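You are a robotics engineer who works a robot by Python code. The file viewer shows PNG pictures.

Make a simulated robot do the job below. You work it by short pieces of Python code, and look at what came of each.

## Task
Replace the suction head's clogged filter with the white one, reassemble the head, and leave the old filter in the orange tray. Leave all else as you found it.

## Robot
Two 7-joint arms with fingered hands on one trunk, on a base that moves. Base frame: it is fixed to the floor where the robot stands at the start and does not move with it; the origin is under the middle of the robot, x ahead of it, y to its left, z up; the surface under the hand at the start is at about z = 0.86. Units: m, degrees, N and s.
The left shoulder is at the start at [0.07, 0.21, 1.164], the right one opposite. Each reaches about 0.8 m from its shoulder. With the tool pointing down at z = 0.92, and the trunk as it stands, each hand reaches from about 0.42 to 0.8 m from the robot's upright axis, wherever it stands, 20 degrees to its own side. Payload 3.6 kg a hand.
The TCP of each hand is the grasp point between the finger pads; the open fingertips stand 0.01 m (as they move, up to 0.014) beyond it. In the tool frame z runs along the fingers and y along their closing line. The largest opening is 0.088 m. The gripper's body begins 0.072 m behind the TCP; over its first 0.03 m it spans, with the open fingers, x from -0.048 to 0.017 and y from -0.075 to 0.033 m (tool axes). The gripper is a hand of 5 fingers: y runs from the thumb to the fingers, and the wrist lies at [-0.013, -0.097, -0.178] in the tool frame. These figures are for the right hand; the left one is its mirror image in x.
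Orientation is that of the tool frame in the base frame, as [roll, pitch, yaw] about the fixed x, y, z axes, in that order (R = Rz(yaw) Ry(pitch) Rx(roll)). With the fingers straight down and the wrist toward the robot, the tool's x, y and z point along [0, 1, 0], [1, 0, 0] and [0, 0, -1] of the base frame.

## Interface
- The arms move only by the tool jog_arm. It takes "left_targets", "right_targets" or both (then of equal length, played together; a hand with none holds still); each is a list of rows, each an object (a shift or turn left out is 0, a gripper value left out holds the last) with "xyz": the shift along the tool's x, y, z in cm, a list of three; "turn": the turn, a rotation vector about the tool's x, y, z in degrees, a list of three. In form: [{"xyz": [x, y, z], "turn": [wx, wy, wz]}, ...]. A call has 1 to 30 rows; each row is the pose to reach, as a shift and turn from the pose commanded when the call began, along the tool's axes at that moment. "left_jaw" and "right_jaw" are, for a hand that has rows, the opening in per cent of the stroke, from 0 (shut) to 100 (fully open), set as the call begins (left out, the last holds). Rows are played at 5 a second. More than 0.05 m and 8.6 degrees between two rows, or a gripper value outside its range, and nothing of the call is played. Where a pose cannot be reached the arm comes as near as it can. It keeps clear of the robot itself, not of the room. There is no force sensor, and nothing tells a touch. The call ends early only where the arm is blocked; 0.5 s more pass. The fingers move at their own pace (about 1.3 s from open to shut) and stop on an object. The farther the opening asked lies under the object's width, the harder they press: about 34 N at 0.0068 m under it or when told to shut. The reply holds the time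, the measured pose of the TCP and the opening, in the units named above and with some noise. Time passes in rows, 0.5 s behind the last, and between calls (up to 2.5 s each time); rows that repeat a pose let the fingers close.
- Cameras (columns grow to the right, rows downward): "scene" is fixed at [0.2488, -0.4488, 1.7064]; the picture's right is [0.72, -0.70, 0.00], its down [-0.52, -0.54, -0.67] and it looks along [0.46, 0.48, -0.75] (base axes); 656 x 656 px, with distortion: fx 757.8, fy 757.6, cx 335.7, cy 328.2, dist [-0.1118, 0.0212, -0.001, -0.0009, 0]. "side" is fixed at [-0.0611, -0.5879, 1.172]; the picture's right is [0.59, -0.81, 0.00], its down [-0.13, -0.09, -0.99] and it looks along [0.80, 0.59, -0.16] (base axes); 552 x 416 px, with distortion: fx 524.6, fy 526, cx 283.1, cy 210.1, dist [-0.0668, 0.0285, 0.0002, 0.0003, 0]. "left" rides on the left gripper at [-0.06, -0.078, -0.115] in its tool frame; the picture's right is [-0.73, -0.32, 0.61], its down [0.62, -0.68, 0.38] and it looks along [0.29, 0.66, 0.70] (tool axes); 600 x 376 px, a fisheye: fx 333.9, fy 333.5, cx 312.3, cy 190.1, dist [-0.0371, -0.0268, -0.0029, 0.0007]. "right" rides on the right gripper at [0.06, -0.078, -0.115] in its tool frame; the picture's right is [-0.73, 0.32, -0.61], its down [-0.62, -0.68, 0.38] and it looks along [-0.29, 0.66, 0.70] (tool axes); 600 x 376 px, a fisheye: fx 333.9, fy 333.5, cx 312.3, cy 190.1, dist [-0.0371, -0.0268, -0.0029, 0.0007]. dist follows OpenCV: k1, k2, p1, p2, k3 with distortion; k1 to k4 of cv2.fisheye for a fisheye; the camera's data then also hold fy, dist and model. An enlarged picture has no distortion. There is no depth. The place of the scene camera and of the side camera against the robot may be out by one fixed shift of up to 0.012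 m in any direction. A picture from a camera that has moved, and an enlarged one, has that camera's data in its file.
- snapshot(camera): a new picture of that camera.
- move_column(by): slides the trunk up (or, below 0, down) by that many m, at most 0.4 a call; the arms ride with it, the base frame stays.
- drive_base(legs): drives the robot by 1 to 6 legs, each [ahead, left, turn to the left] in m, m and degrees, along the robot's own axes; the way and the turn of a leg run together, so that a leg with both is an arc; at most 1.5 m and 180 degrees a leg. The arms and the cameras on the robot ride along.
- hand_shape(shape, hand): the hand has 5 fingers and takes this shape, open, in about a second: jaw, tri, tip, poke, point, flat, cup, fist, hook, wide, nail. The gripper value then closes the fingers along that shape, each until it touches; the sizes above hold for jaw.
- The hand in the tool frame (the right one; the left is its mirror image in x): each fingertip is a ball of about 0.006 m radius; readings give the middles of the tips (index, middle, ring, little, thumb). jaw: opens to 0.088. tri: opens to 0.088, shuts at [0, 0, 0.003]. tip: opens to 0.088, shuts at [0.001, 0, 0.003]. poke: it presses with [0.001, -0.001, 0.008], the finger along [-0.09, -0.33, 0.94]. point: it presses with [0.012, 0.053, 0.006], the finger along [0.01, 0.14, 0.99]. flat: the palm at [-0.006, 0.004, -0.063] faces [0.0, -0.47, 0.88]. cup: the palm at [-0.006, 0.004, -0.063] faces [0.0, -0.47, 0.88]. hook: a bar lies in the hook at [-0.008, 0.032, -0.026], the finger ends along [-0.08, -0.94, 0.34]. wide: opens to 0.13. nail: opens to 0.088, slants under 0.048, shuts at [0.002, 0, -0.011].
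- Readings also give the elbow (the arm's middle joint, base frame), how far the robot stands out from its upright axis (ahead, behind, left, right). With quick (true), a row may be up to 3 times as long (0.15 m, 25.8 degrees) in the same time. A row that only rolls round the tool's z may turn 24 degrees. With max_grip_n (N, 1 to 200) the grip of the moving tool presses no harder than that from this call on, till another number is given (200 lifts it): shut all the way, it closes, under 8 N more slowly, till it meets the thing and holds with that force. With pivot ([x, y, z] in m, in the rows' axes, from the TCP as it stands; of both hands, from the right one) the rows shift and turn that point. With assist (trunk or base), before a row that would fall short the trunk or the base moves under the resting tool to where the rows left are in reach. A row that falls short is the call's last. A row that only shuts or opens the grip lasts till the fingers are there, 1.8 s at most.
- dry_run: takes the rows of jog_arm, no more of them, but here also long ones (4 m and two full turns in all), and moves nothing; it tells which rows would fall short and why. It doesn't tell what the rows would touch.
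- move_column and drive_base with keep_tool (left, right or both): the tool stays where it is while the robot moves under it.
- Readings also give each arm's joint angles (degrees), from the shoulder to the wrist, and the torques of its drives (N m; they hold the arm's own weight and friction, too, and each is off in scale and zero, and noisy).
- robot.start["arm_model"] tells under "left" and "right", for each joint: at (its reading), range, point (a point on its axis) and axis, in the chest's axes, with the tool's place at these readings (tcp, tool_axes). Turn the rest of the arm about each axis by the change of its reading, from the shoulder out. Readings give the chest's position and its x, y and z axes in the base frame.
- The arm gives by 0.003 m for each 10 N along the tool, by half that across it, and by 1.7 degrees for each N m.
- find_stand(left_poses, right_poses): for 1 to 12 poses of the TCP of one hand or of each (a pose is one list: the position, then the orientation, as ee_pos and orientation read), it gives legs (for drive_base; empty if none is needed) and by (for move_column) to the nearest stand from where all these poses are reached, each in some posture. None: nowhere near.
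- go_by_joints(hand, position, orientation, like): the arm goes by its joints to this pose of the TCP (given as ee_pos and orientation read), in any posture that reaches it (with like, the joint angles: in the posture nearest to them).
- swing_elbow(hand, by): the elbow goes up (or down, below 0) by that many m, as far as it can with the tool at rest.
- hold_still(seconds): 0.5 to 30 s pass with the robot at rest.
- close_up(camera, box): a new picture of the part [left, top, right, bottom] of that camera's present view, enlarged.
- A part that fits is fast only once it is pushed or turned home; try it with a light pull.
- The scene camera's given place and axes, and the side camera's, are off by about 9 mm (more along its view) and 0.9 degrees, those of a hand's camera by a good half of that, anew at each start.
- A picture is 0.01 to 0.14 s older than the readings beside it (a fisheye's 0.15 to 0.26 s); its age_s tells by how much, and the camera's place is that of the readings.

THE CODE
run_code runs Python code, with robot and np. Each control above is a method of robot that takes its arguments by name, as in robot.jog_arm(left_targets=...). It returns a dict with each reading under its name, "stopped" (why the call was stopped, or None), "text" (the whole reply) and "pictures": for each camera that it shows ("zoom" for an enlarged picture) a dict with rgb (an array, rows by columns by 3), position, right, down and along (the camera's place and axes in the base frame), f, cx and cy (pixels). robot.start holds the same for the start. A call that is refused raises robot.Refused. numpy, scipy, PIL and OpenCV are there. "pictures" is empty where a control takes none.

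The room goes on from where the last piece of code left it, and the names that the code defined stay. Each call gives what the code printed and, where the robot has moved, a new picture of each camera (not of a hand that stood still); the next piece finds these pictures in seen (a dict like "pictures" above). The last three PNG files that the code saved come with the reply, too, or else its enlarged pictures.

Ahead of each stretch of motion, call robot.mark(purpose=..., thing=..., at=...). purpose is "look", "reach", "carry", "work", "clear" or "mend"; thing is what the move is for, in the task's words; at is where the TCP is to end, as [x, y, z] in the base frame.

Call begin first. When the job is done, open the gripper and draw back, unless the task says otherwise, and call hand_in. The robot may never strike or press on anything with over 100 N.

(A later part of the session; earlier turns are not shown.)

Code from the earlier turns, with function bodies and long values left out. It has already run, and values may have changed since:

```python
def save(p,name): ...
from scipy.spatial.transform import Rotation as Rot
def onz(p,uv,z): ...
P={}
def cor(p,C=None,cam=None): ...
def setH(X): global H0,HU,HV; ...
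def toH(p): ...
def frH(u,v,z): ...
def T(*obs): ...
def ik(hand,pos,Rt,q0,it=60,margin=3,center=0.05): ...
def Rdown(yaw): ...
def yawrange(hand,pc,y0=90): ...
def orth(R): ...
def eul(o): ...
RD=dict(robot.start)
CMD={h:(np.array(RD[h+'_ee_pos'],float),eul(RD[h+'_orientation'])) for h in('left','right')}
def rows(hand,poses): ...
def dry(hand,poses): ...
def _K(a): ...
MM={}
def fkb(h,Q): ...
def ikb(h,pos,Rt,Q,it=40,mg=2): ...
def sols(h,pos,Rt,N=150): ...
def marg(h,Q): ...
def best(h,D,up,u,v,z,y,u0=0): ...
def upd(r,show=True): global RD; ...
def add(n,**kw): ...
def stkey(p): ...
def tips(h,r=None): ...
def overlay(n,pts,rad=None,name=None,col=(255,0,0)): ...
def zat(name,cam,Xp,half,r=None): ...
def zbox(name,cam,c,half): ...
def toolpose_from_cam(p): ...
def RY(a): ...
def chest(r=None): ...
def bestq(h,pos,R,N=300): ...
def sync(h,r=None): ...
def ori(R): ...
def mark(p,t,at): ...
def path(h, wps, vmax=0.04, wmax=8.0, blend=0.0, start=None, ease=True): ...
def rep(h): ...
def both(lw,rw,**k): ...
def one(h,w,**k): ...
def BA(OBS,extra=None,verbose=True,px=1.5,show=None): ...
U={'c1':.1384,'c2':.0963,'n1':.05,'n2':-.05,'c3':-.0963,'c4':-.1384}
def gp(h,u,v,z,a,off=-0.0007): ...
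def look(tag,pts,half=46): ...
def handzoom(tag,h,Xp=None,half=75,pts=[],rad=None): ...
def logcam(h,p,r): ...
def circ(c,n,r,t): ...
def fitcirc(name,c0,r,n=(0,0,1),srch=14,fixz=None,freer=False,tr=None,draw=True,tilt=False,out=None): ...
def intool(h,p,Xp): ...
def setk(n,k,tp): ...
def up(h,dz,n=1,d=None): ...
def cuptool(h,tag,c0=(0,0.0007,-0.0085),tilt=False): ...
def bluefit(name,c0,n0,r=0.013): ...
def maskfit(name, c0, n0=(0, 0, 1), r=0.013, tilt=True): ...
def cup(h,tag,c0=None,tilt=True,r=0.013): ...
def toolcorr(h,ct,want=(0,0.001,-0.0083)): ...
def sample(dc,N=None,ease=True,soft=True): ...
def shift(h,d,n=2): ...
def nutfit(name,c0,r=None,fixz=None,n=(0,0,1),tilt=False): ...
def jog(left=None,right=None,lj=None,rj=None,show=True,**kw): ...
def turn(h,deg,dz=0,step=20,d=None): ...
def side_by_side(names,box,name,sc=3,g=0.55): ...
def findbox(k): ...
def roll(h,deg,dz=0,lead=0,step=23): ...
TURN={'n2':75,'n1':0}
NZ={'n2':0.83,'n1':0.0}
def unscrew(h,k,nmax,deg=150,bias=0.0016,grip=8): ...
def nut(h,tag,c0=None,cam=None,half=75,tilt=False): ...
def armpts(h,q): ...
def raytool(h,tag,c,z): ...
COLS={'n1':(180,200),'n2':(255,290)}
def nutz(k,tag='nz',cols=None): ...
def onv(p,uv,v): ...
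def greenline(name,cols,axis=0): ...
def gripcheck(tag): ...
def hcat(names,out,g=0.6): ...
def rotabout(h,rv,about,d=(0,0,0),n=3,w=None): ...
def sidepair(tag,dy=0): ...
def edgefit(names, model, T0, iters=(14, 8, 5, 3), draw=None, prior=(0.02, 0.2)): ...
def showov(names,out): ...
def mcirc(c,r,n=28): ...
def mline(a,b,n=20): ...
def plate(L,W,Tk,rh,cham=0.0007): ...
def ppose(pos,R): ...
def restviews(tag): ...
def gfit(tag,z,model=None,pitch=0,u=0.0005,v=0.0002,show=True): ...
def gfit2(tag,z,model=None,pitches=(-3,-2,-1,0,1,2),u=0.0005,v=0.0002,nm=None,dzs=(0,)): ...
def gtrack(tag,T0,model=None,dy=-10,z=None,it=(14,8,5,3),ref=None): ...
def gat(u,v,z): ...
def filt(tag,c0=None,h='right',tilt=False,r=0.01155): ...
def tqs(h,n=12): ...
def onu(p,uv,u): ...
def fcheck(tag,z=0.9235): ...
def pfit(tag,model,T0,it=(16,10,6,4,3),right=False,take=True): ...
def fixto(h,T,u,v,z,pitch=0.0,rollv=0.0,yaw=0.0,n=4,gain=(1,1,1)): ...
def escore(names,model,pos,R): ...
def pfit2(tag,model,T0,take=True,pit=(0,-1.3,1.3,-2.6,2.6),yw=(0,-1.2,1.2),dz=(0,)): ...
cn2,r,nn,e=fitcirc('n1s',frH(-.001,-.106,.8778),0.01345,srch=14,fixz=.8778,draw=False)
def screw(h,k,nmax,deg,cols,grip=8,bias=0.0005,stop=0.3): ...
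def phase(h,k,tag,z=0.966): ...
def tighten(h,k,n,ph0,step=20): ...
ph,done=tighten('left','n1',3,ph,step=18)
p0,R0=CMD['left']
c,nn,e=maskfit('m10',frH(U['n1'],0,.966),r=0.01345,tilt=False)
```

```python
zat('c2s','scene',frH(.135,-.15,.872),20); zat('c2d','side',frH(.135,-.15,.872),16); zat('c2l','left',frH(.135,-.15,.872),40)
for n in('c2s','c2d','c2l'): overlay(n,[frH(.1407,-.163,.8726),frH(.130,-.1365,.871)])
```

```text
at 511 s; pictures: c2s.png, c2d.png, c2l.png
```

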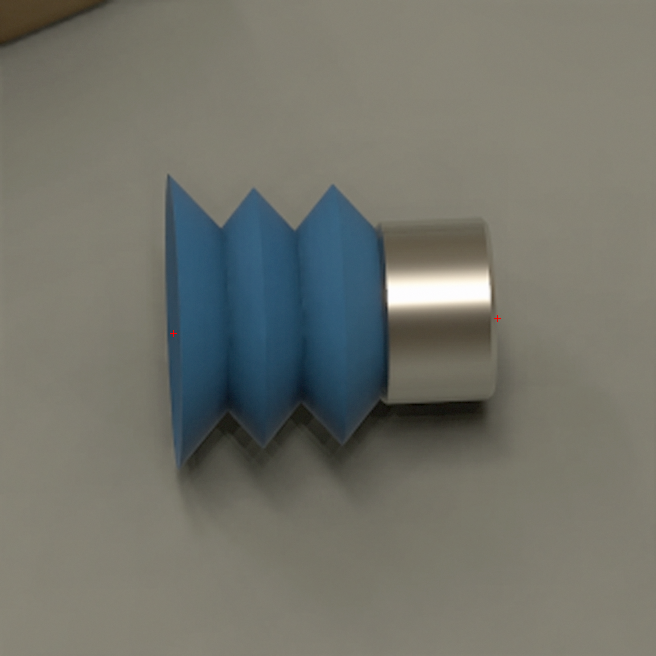

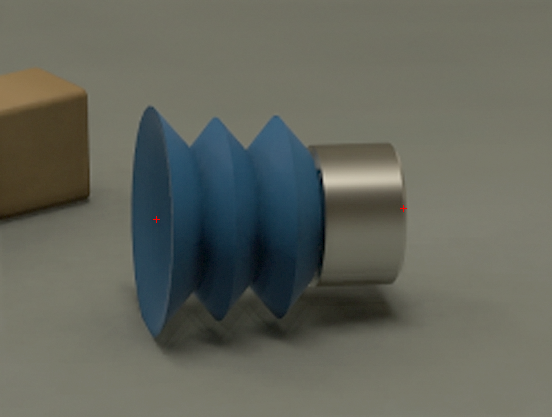

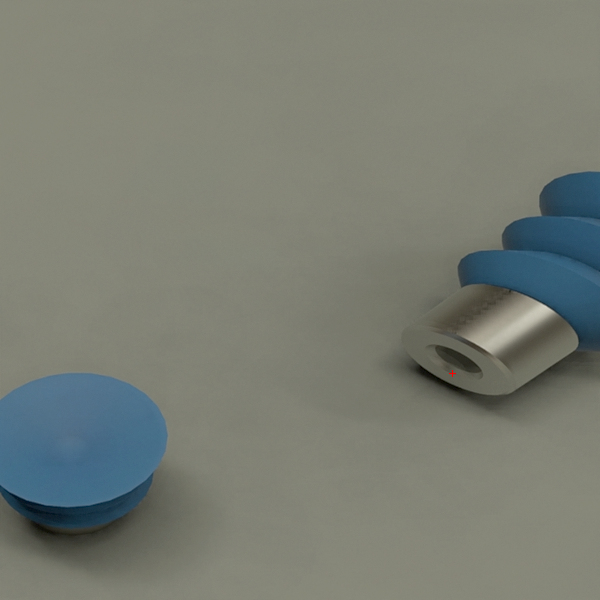

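```python
top2,e=T(('c2s',173.5,322.5),('c2d',153,222)); bot2,e2=T(('c2s',488,310),('c2d',397,213),('c2l',455,360)); bot2b,_=T(('c2s',488,310),('c2d',397,213))
print(toH(top2),e,toH(bot2),e2,toH(bot2b),np.linalg.norm(top2-bot2b))
ax=top2-bot2b; ax[2]=0; ax/=np.linalg.norm(ax); print('axis H',ax@HU,ax@HV)
ctr=top2-ax*0.0105; ctr[2]=0.8712
Z=np.array([0,0,1.])
def pickR(h,al,flip=False):
    y=np.cross(ax,Z); 
    if (y@HU<0)!=((h=='left')!=flip): y=-y
    z=-(Z*np.cos(np.radians(al))+ax*np.sin(np.radians(al))); return np.c_[np.cross(y,z),y,z]
def placeR(Rp,az):
    # rotation taking ax to Z, then yaw
    Q=Rot.from_rotvec(np.cross(ax,Z)/np.linalg.norm(np.cross(ax,Z))*np.pi/2).as_matrix()
    return Rot.from_euler('z',az,degrees=True).as_matrix()@Q@Rp
for h in('left','right'):
  for al in (40,50,60):
    Rp=pickR(h,al)
    try: q,m=bestq(h,ctr,Rp,150)
    except Exception as ex: q,m=None,-1
    print(h,al,'pick',None if q is None else q.round(0),round(m,1),'y H',np.round([Rp[:,1]@HU,Rp[:,1]@HV],2))
    out=[]
    for az in range(-180,180,30):
        Rq=placeR(Rp,az)
        try: q,m=bestq(h,frH(U['c2'],0,.9715),Rq,80); out.append((az,round(m)))
        except Exception as ex: pass
    print('    place',out)
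```

```text
[ 0.1423 -0.1624  0.8717] [8.493076116063576e-05, 8.493076116066012e-05] [ 0.1297 -0.1378  0.8718] [0.0010541413642357776, 0.0009434201150389038, 0.0007184194700633349] [ 0.1317 -0.1365  0.87  ] 0.028055256084486873
axis H 0.3779344447185225 -0.9258323582027701
left 40 pick [  58.   63. -107.  110.  124.   -9. -129.] 33.7 y H [-0.93 -0.38]
    place [(-180, 15), (60, 11), (90, 41), (120, 43), (150, 26)]
left 50 pick [ 37.  65. -86. 110. -36.   9.  17.] 34.2 y H [-0.93 -0.38]
    place [(-180, 4), (60, 25), (90, 50), (120, 40), (150, 15)]
left 60 pick [ 11.  62. -59. 107. -31.  14.  -3.] 36.5 y H [-0.93 -0.38]
    place [(-180, 2), (-150, 3), (60, 27), (90, 51), (120, 39), (150, 17)]
right 40 pick [ 15.  -3. -68.  91. -24. -61.  -6.] 19.8 y H [0.93 0.38]
    place [(-120, 6), (-90, 26), (-60, 43), (-30, 33)]
right 50 pick [ 10.  -5. -68.  88. -39. -58.  -5.] 18.4 y H [0.93 0.38]
    place [(-120, 2), (-90, 20), (-60, 41), (-30, 35)]
right 60 pick [ 28.  -2. -92.  84. -38. -71.  15.] 10.3 y H [0.93 0.38]
    place [(-120, 2), (-90, 9), (-60, 37), (-30, 35), (0, 14)]
at 511 s; pictures: none, as the robot has not moved
```

```python
Rp=pickR('left',50); Rq=placeR(Rp,90)
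gpk=ctr-Rp[:,2]*0.003
pre=(gpk+Z*0.035+ax*0.012,Rp)
w=[(CMD['left'][0]+[0,0,0.03],CMD['left'][1]),(frH(.15,-.16,.99),Rp),pre,(gpk,Rp),(gpk+Z*0.08,Rp),(frH(U['c2'],-0.03,1.02),Rq),(frH(U['c2'],0,.972),Rq)]
r=dry('left',w); print(r['text']); print([k for k in r])
print(MM['left']['lo'],MM['left']['hi'])
zat('rs','scene',frH(.18,-.17,.87),50); save(P['rs'],'rs.png')
```

```text
every row is in reach
left fingertips at the last pose, as now bent (base frame): [[0.751, -0.106, 0.975], [0.758, -0.097, 0.964], [0.76, -0.043, 0.994], [0.765, -0.035, 0.992], [0.714, -0.068, 0.97]]
['stopped', 'text', 'every row is in reach', 'left fingertips at the last pose, as now bent (base frame)', 'pictures']
[ -66.  -23. -147.    2. -164.  -81. -172.] [170. 147. 147. 144. 164.  81. 172.]
at 511 s; pictures: scene, side, rs.png
```

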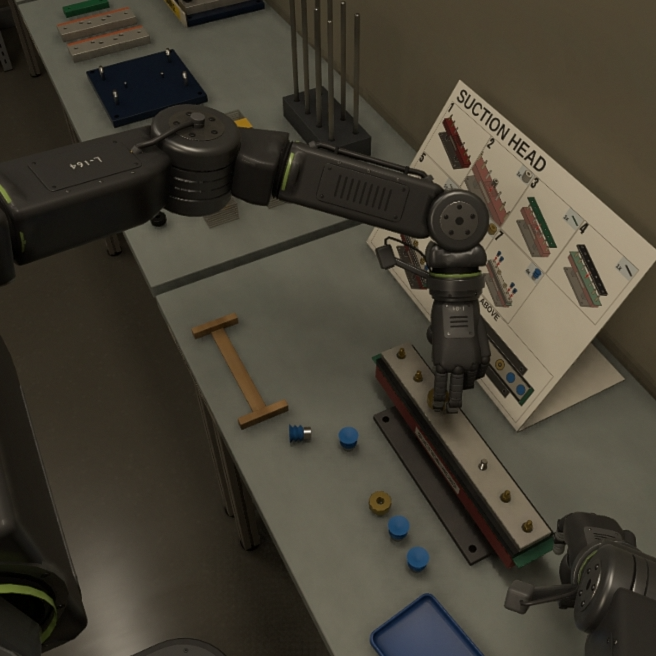

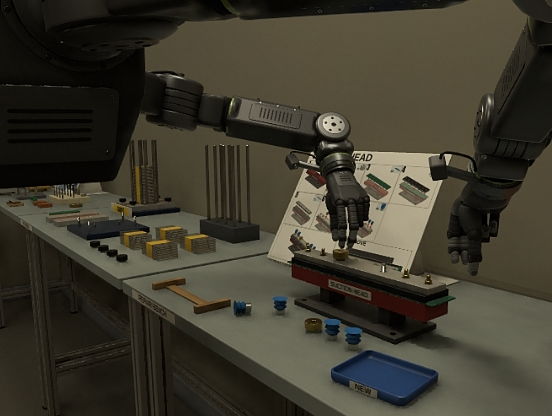

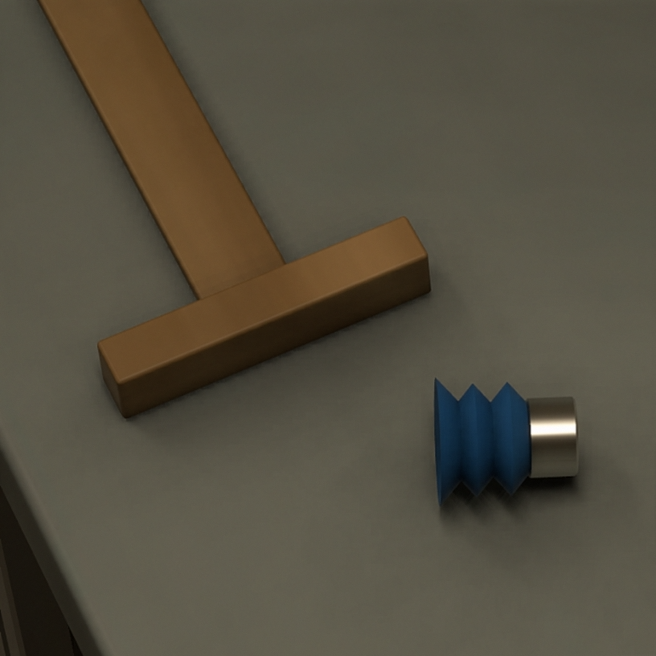

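```python
print([(toH(onz(cor(P['rs']),uv,.8732))*1000).round(0) for uv in [(98,342),(121,381),(428,254),(405,217)]])
pre=(gpk+Z*0.055+ax*0.010+HU*0.006,Rp)
p0,R0=CMD['left']
wl=[(p0+[0,0,0.025],R0),(frH(.14,-.13,1.0),Rot.from_rotvec(Rot.from_matrix(Rp@R0.T).as_rotvec()*0.75).as_matrix()@R0),pre]
rl=one('left',wl,vmax=0.03,wmax=7,blend=[0.015,0.04])
u,v,_=toH(cn2)
wr=[gp('right',-.12,-.09,1.0,25),gp('right',u,v,0.965,8),gp('right',u,v,0.905,8)]
rr=one('right',wr,vmax=0.035,blend=[0.03,0.025]); rr=[CMD['right']]*max(0,len(rl)+1-len(rr))+rr
print(len(rl),len(rr))
print(robot.dry_run(left_targets=rows('left',rl+[rl[-1]]*(len(rr)-len(rl))),right_targets=rows('right',rr))['text'][:300])
mark('reach','right brass nut',gp('right',u,v,0.8748,8)[0])
jog(left=rl,right=rr,lj=42,rj=47)
c,nn,ct,ph=nut('right','q1',cn2)
```

```text
[array([ 195., -214.,  873.]), array([ 184., -214.,  873.]), array([ 184., -145.,  873.]), array([ 195., -145.,  873.])]
11 12
every row is in reach
left fingertips at the last pose, as now bent (base frame): [[0.574, -0.006, 0.92], [0.583, -0.013, 0.93], [0.579, 0.031, 0.974], [0.581, 0.031, 0.984], [0.611, 0.033, 0.926]]
right fingertips at the last pose, as now bent (base frame): [[0.634, -0.144, 0.902], [0.632, -0.159, 
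left H [ 149.  -165.3  928.3] err [-0.  -1.2  0.2] rot [-0.2 -0.1  0. ] w 0.0375 q [40.4, 73.8, -85.2, 121.1, 123.3, -9.2, -138.4] tq [5.12, 5.31, 4.41, 1.72, 0.01, 0.14, 0.08]
right H [  -0.9 -106.1  905. ] err [0.7 0.9 0. ] rot [-0.1  0.2 -0. ] w 0.0404 q [77.6, 17.1, -116.0, 107.2, 28.7, -70.8, 104.1] tq [16.85, -0.03, 4.55, 1.67, -0.43, -0.08, 0.02]
right nut H [  -3.3 -106.5  878.2] tool [-0.2  0.5 28. ] tilt [0. 0.] res 0.62 phase 21.3 0.29
at 515 s; pictures: scene, right, left, side, q1.png
```

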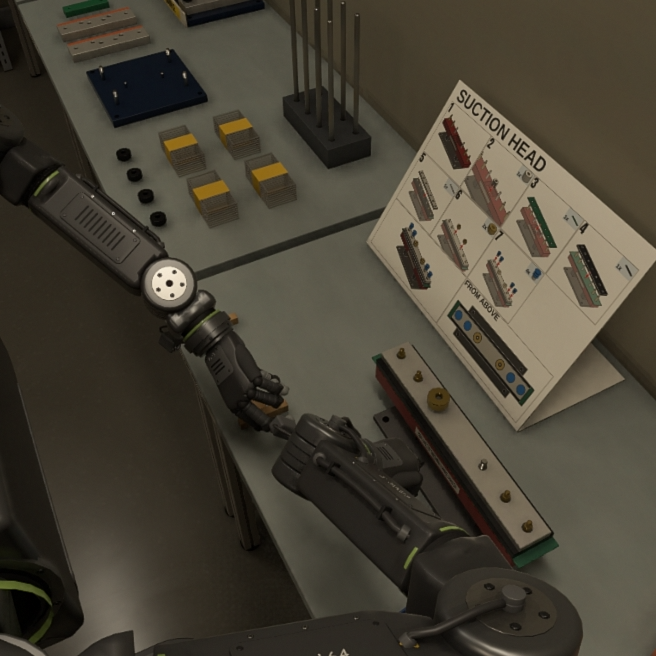

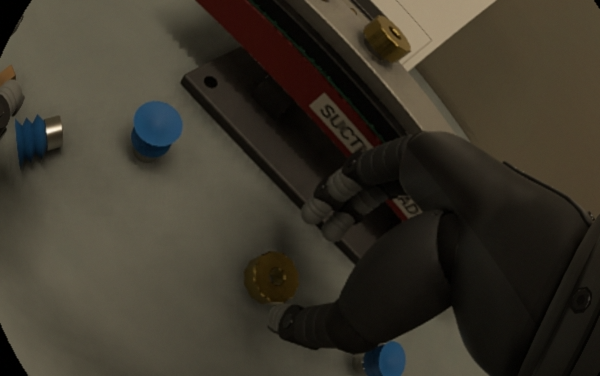

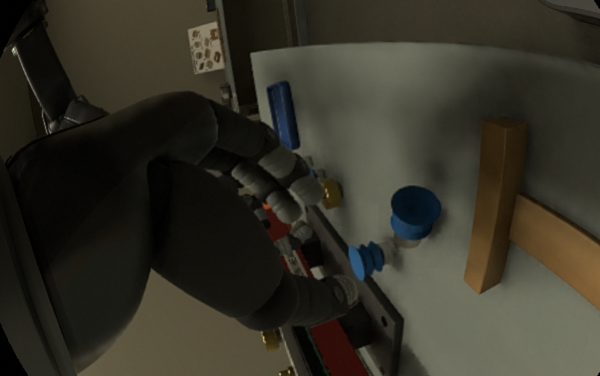

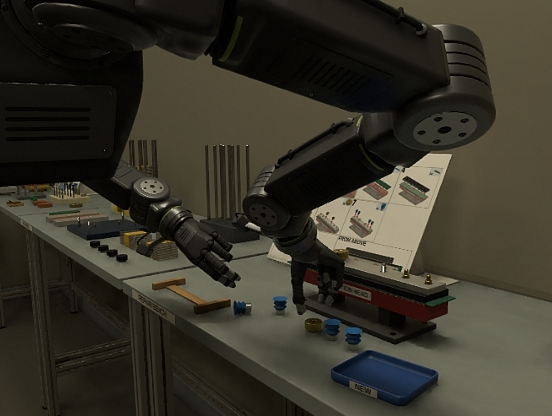

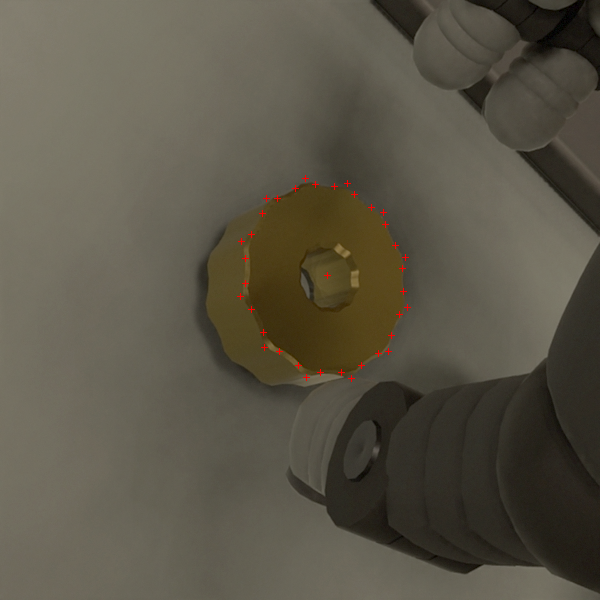

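```python
p0,R0=CMD['right']
jog(right=one('right',[(p0+R0@np.array([-0.0001,-0.0002,0])+[0,0,-0.0302],R0)],vmax=0.012))
jog(right=[CMD['right']]*2,rj=0,max_grip_n=8)
c,nn,ct,ph=nut('right','q2',tilt=True)
p0,R0=CMD['right']
g=gp('right',U['n2'],0,0.981,120,off=0)
mark('carry','right brass nut',g[0]+[0,0,-0.013])
w=[(p0+[0,0,0.09],RY(35)),gp('right',U['n2'],-0.015,1.008,100,off=0),gp('right',U['n2'],0,1.0,120,off=0),g]
rows_=one('right',w,vmax=0.03,blend=[0.03,0.01,0.008]); print(len(rows_),dry('right',rows_)['text'][:100])
jog(right=rows_)
c,nn,ct,ph=nut('right','q3',tilt=True)
zat('q3d','side',frH(U['n2'],0,.972),25); zat('q3s','scene',frH(U['n2'],0,.972),25); hcat(['q3d','q3s'],'cmp')
```

```text
right H [  -1.  -107.2  873.5] err [ 0.7 -0.1 -1.3] rot [-0.2  0.2 -0. ] w 0.0404 q [74.3, 15.6, -117.9, 102.8, 25.3, -68.4, 105.4] tq [15.21, -0.72, 4.56, 1.29, -0.47, -0.11, 0.08]
right H [  -0.9 -107.2  873.4] err [ 0.8 -0.1 -1.4] rot [-0.2  0.2 -0. ] w 0.0201 q [74.2, 15.6, -117.9, 102.8, 25.3, -68.4, 105.4] tq [15.48, -0.83, 4.59, 1.56, -0.38, -0.1, 0.04]
right nut H [  -4.5 -101.   871.7] tool [-2.4  5.5  2.7] tilt [3.3 0.5] res 0.67 phase 19.3 0.21
17 every row is in reach
right fingertips at the last pose, as now bent (base frame): [[0.684, -0.21, 0
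right H [-50.3   1.3 982.2] err [-0.3  1.3  1.2] rot [0.1 0.4 0.2] w 0.0205 q [80.3, 13.0, -99.1, 48.1, 128.7, -75.4, -94.7] tq [21.6, 0.28, 4.28, 0.8, 0.36, 0.01, 0.08]
right nut H [-50.2   0.2 983.9] tool [ 0.7  0.4 -3.2] tilt [0.8 1.2] res 0.59 phase 8.9 0.19
at 523 s; pictures: scene, right, side, q2.png, q3.png, cmp.png
```

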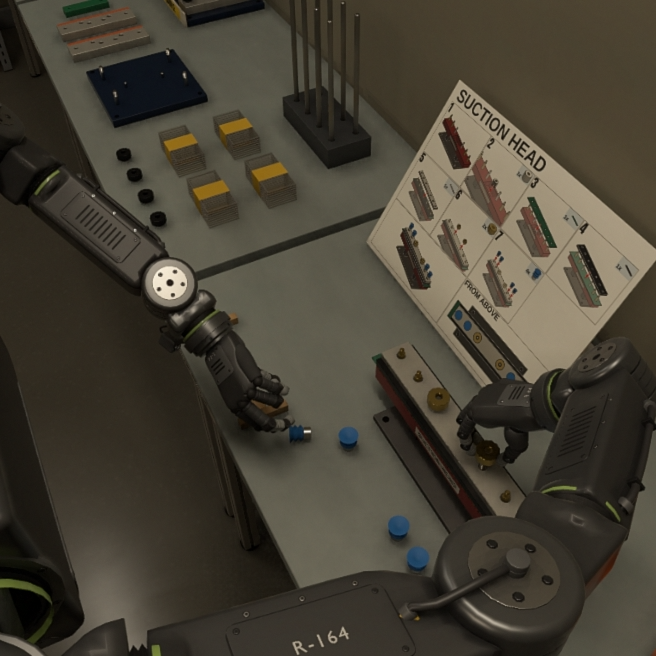

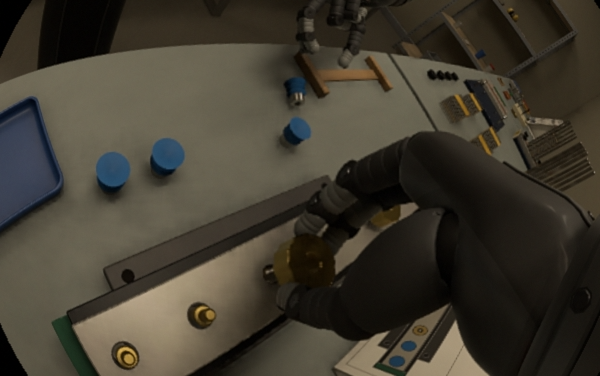

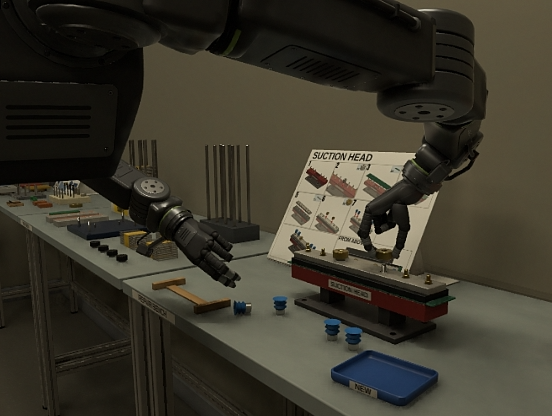

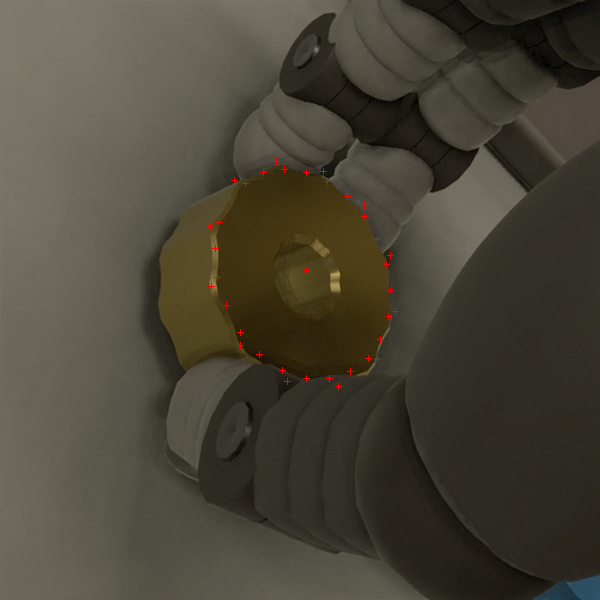

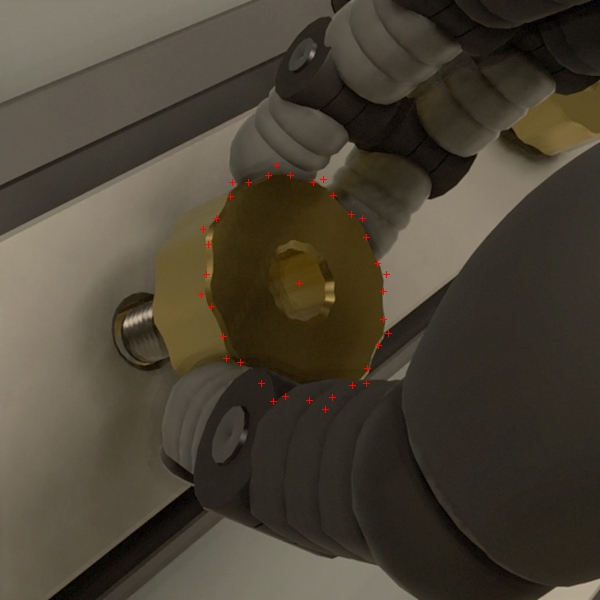

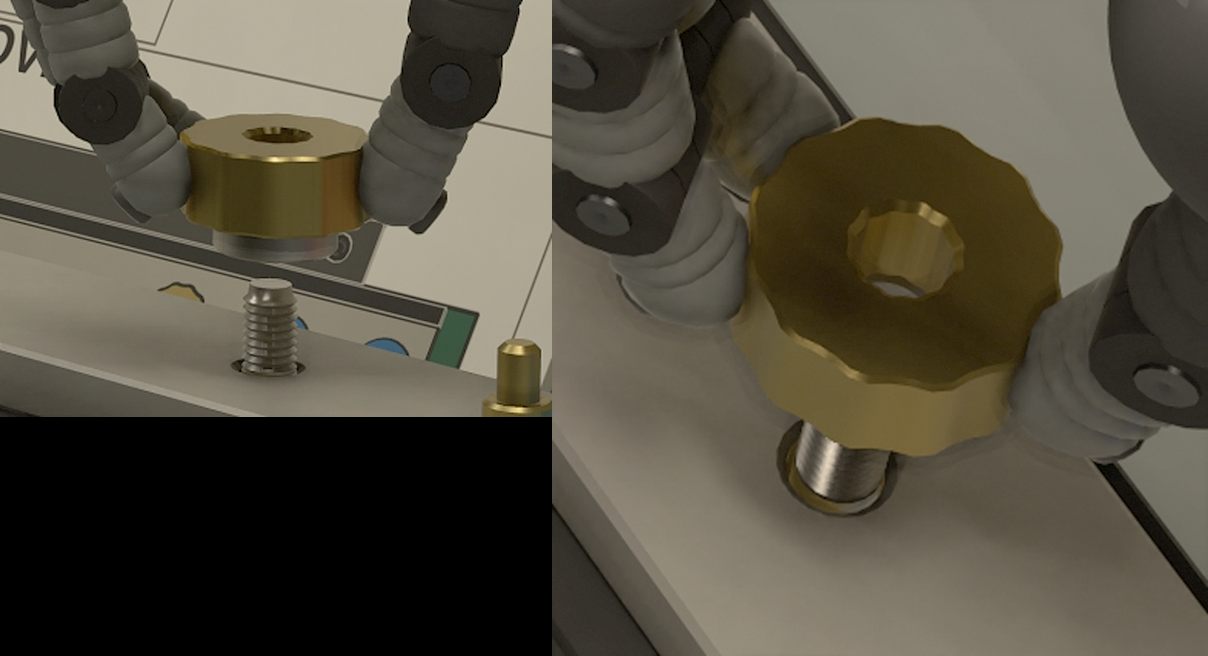

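```python
x,e=T(('q3s',354,248),('q3d',277,135)); x2,e2=T(('q3s',290,462),('q3d',270.5,367)); print((toH(x)*1000).round(1),e,(toH(x2)*1000).round(1),e2)
d=x2-x; d[2]=0; print(np.round([d@HU,d@HV],4))
assert np.linalg.norm(d)<0.002
p0,R0=CMD['right']; dn=x[2]-0.9712+0.0012
jog(right=[(p0+d*0.9+[0,0,-z*dn/0.0138],R0) for z in (0.001,0.003,0.0055,0.008,0.0105,0.0125,0.0138,0.0138)])
print(nutz('n2'),COLS)
hcat(['nref2','nz'],'cmp')
```

```text
[-49.5   1.5 983. ] [9.991014237458553e-05, 9.991014237469886e-05] [-49.9   0.5 948.4] [0.00011005228800482646, 0.00011005228800488883]
[-0.0004 -0.0009]
right H [-50.1   0.2 967.9] err [ 0.3  1.  -0.1] rot [0.  0.4 0.2] w 0.0205 q [78.8, 12.4, -98.9, 46.8, 128.0, -74.9, -95.7] tq [20.08, -1.46, 3.96, 0.29, 0.4, 0.03, -0.05]
(np.float64(5.124184844996995), np.float64(0.9576737802052201)) {'n1': (315, 345), 'n2': (255, 290)}
at 525 s; pictures: scene, right, side, cmp.png
```

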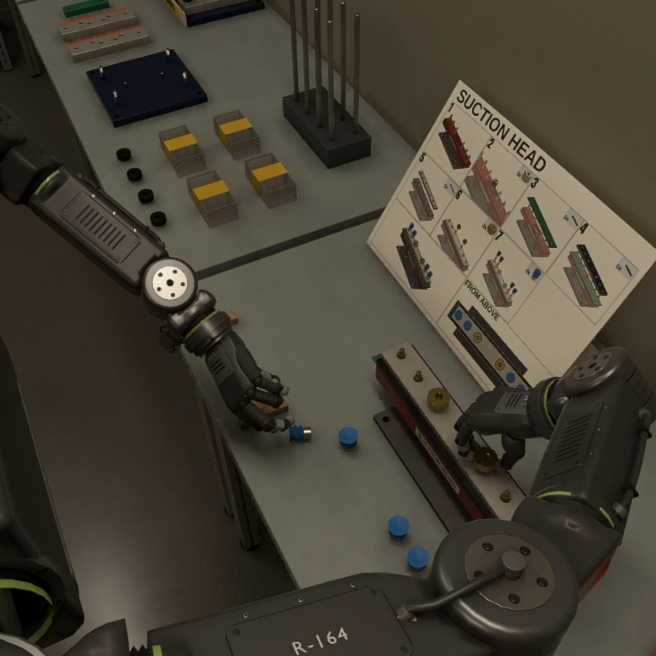

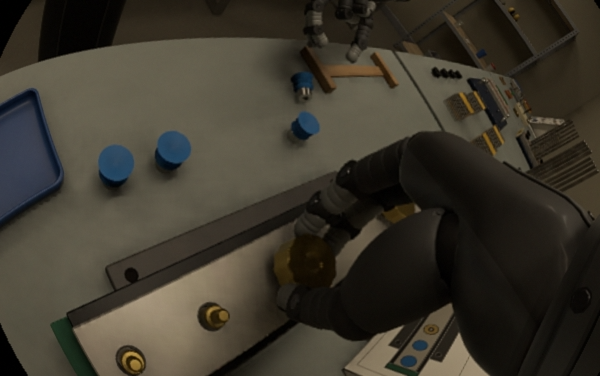

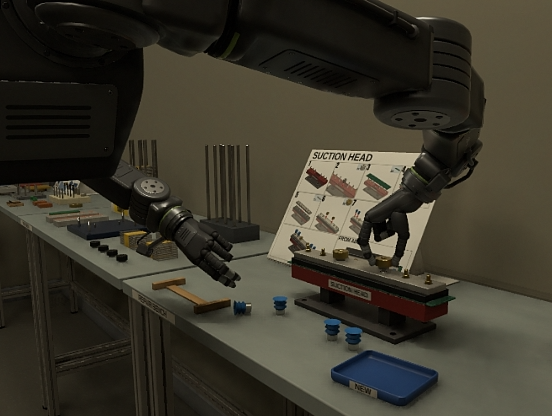

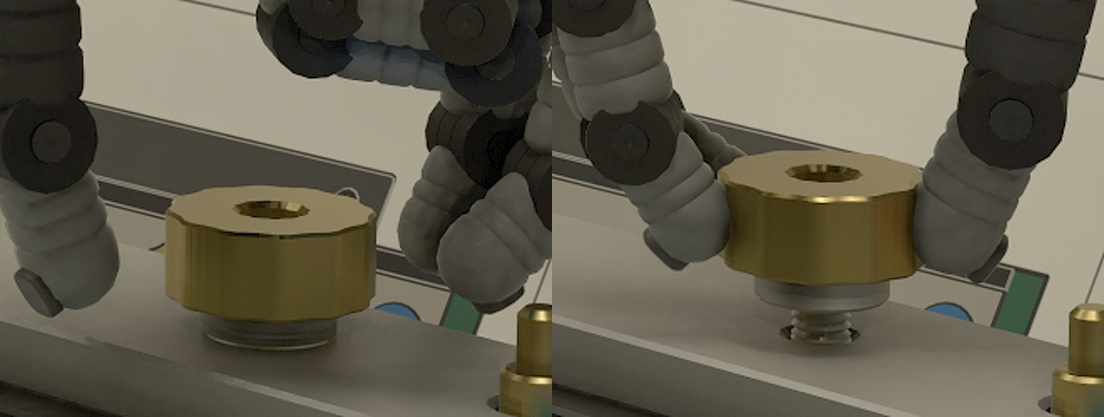

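```python
mark('work','right brass nut',frH(U['n2'],0,0.963))
p0,R0=CMD['right']
jog(right=[(p0+[0,0,-0.001],R0)]+[(p+[0,0,-0.001],R) for p,R in roll('right',-150,-0.00052)])
z,s=nutz('n2'); print(z,s); NZ['n2']=z; TURN['n2']=150
if 4.2<z<4.9 and s>0.85:
    print(screw('right','n2',3,150,[(255,290),(230,260)],stop=0.55))
hcat(['nref2','nz'],'cmp')
```

```text
right H [-50.4  -0.9 966.7] err [-0.  -0.   0.2] rot [-0.1  0.  -0. ] w 0.0219 q [90.4, 10.6, -117.8, 88.1, 55.1, -77.4, 119.7] tq [19.77, 0.19, 5.06, -0.99, -0.7, -0.3, 0.09]
4.575379911575722 0.9717759900246349
n2 turn 300 z [[4.0, 0.97], [4.0, 0.98]] w 0.0235 err [0.3 0.5 0.5] rot [ 0.1 -0.   0.1]
n2 turn 450 z [[3.49, 0.96], [3.43, 0.98]] w 0.0206 err [-0.6  0.3  0.9] rot [0.1 0.1 0.1]
n2 turn 600 z [[2.99, 0.96], [2.91, 0.98]] w 0.0215 err [0.2 2.5 0.1] rot [-0.2 -0.2  0.1]
more
at 552 s; pictures: scene, right, side, cmp.png
```

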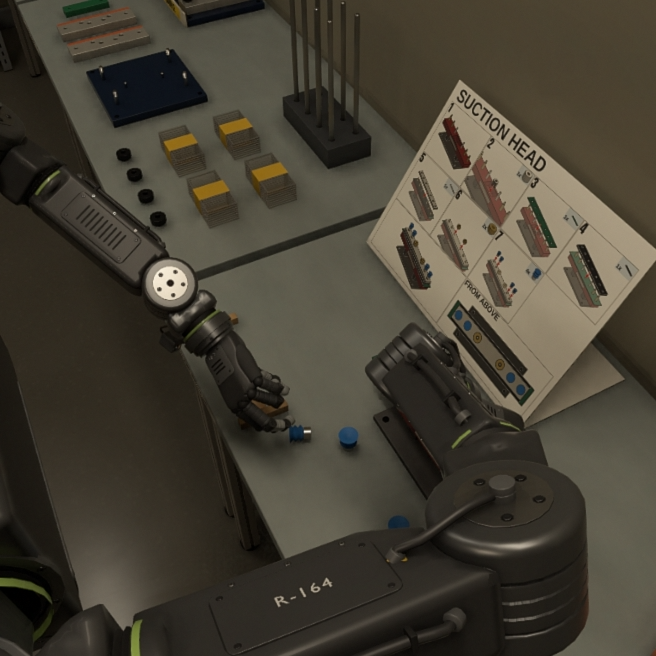

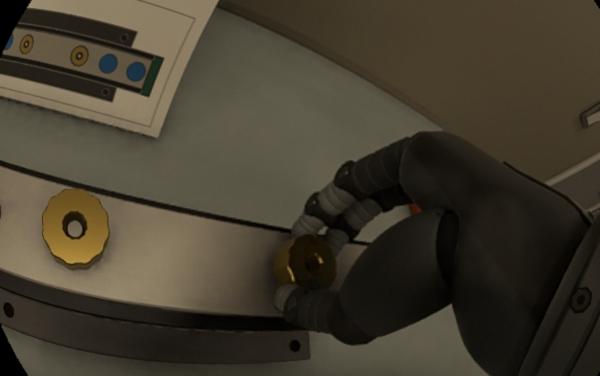

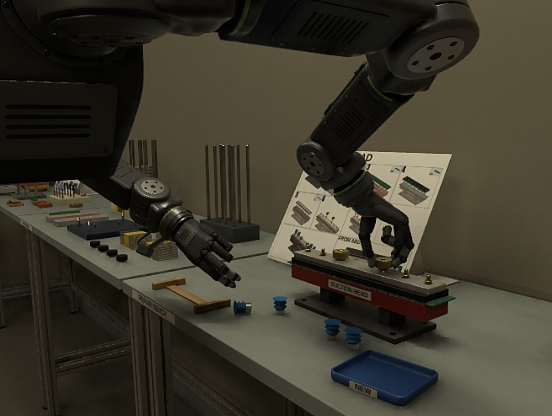

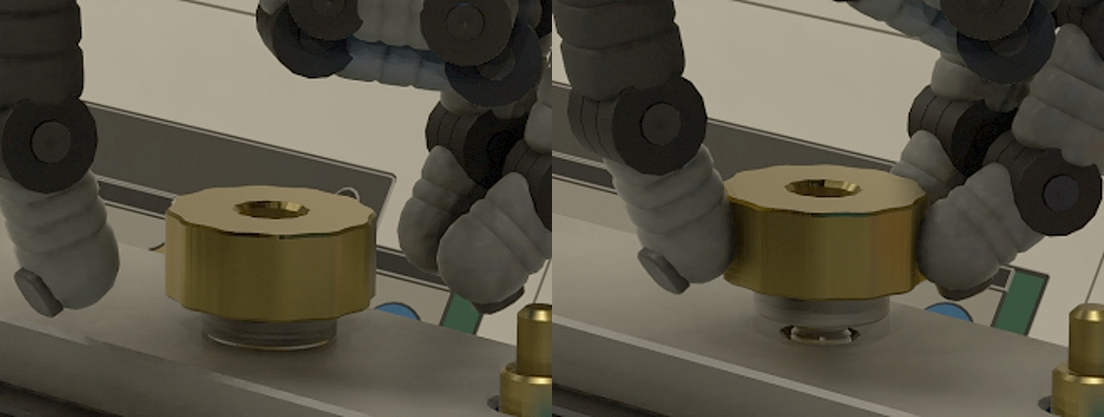

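```python
print(screw('right','n2',5,150,[(255,290),(230,260)],stop=0.5))
hcat(['nref2','nz'],'cmp')
```

```text
n2 turn 750 z [[2.4, 0.94], [2.38, 0.99]] w 0.0218 err [-0.4  1.   0.9] rot [ 0.1 -0.1  0.1]
n2 turn 900 z [[1.88, 0.96], [1.84, 0.98]] w 0.0209 err [-0.4 -0.3  0. ] rot [-0.1 -0.4  0.1]
n2 turn 1050 z [[1.38, 0.98], [1.32, 0.98]] w 0.023 err [0.4 1.1 0.6] rot [-0.  -0.1  0.2]
n2 turn 1200 z [[0.87, 0.98], [0.8, 0.99]] w 0.0198 err [-0.2  1.1  0.6] rot [ 0.1 -0.2  0.4]
n2 turn 1350 z [[0.3, 0.97], [0.28, 0.99]] w 0.0214 err [-0.2  1.9  0.7] rot [-0.1  0.2 -0.1]
check
at 591 s; pictures: scene, side, cmp.png
```

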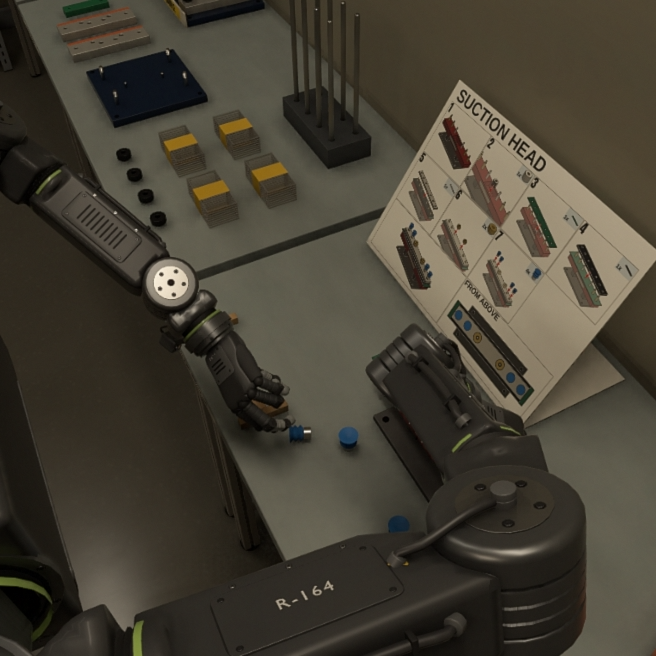

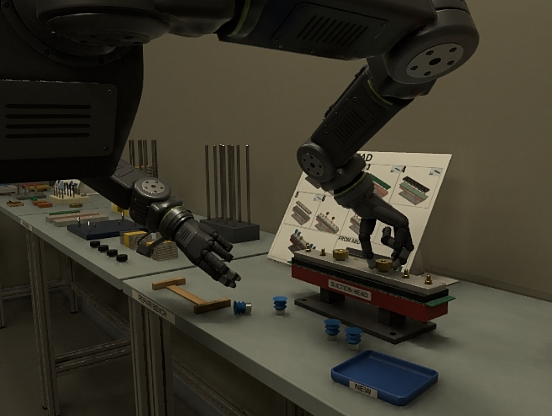

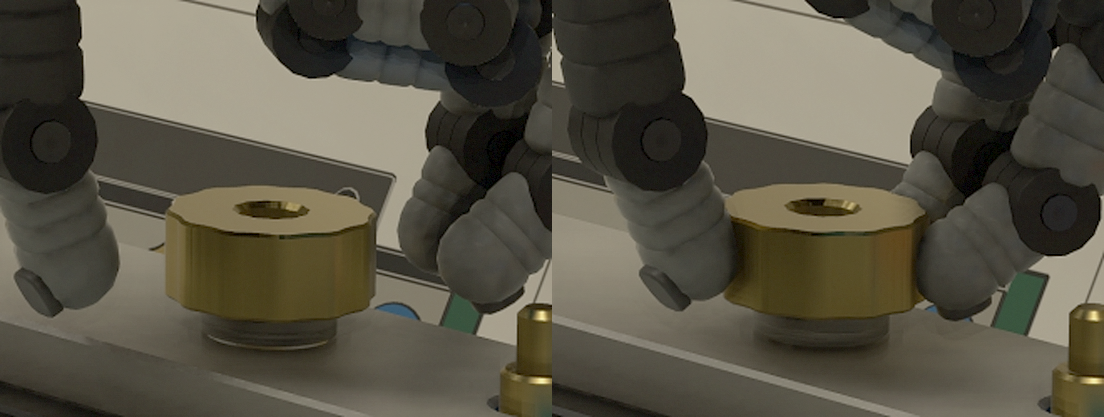

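```python
jog(right=roll('right',150,0.9631-CMD['right'][0][2],lead=1),rj=46,show=False)
jog(right=up('right',0,1),rj=0,max_grip_n=12,show=False)
jog(right=roll('right',-78,-0.0004))
q=phase('right','n2','q8'); print(q,nutz('n2'))
ph,done=tighten('right','n2',4,q[0],step=18)
print(done,[np.round(nutz('n2',cols=c),2) for c in [(255,290),(230,260)]])
hcat(['nref2','nz'],'cmp')
```

```text
right H [-48.9  -1.5 963.5] err [ 1.4 -0.7  0.8] rot [-0.2 -0.1 -0. ] w 0.0194 q [97.0, 23.3, -128.3, 92.1, 61.2, -23.4, 50.9] tq [17.04, 1.31, 3.56, -0.14, -0.2, -0.25, -0.01]
(np.float64(20.9), np.float64(0.32), 0.72) (np.float64(13.408441406637053), np.float64(0.3141329869666975))
0 moved 18.3 (np.float64(2.6), np.float64(0.34), 0.79) w 0.0198 rot [0.3 0.  0.1] [-0.42, -0.4, -0.02]
1 moved 17.3 (np.float64(15.3), np.float64(0.34), 0.59) w 0.0192 rot [ 0.1 -0.   0.1] [-0.33, -0.2, 0.02]
2 moved 20.0 (np.float64(25.3), np.float64(0.41), 0.73) w 0.0198 rot [-0.1 -0.2 -0. ] [-0.12, -0.29, -0.02]
3 moved 15.4 (np.float64(9.9), np.float64(0.33), 0.64) w 0.0188 rot [ 0.  0. -0.] [0.18, -0.34, 0.02]
False [array([-0.2 ,  0.98]), array([-0.23,  0.99])]
at 602 s; pictures: scene, side, q8.png, tg.png, cmp.png
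```

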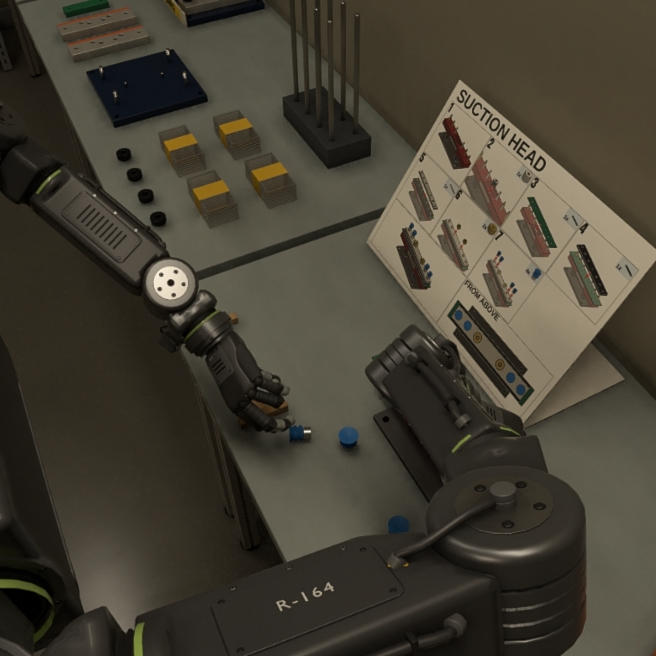

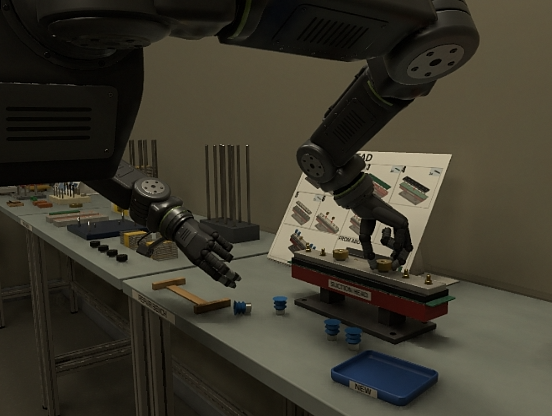

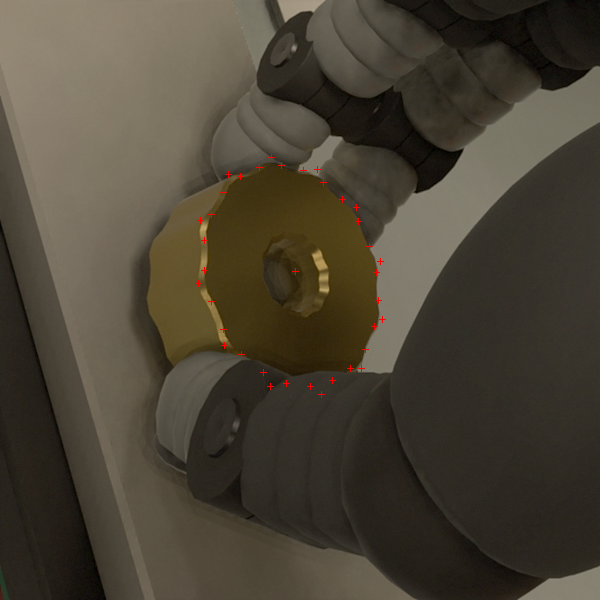

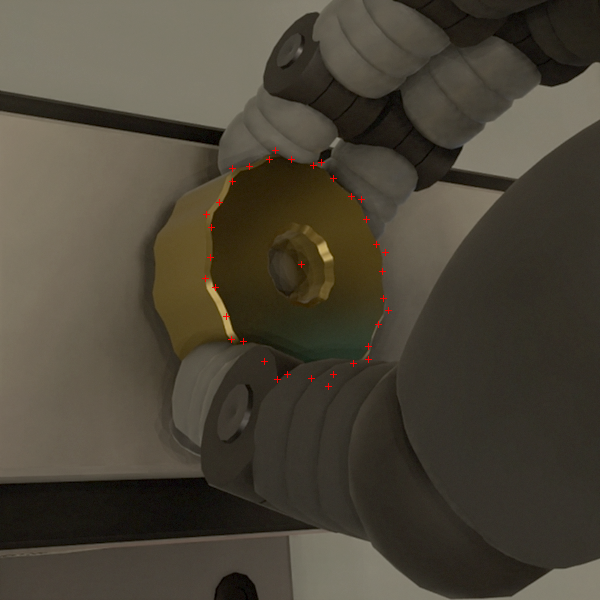

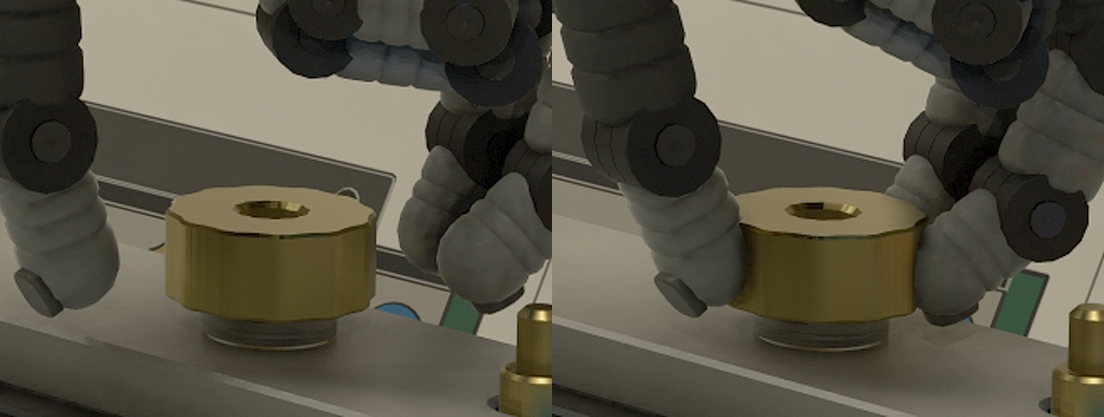

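```python
jog(right=roll('right',66,0.9630-CMD['right'][0][2],lead=1),rj=46,show=False)
print('open',phase('right','n2','q9'),RD['right_joint torques'])
jog(right=up('right',0,1),rj=0,max_grip_n=12,show=False)
q=phase('right','n2','q9'); print('shut',q,RD['right_joint torques'])
ph,done=tighten('right','n2',2,q[0],step=18)
print(done,[np.round(nutz('n2',cols=c),2) for c in [(255,290),(230,260),(290,320)]])
hcat(['nref2','nz'],'cmp')
```

```text
open (np.float64(9.1), np.float64(0.26), 0.68) [18.33, 0.1, 5.29, -0.06, -0.24, 0.24, 0.0]
shut (np.float64(10.6), np.float64(0.18), 0.78) [17.92, 0.28, 4.85, 0.16, -0.07, 0.04, 0.0]
0 moved 11.1 (np.float64(29.5), np.float64(0.22), 0.86) w 0.0204 rot [-0.   0.2  0.3] [-0.17, -0.31, 0.08]
1 moved 11.5 (np.float64(18.0), np.float64(0.22), 0.75) w 0.0198 rot [-0.3 -0.1  0.4] [-0.2, -0.32, 0.05]
False [array([-0.26,  0.99]), array([-0.25,  0.74]), array([-0.3 ,  0.96])]
at 609 s; pictures: scene, right, side, q9.png, tg.png, cmp.png
```

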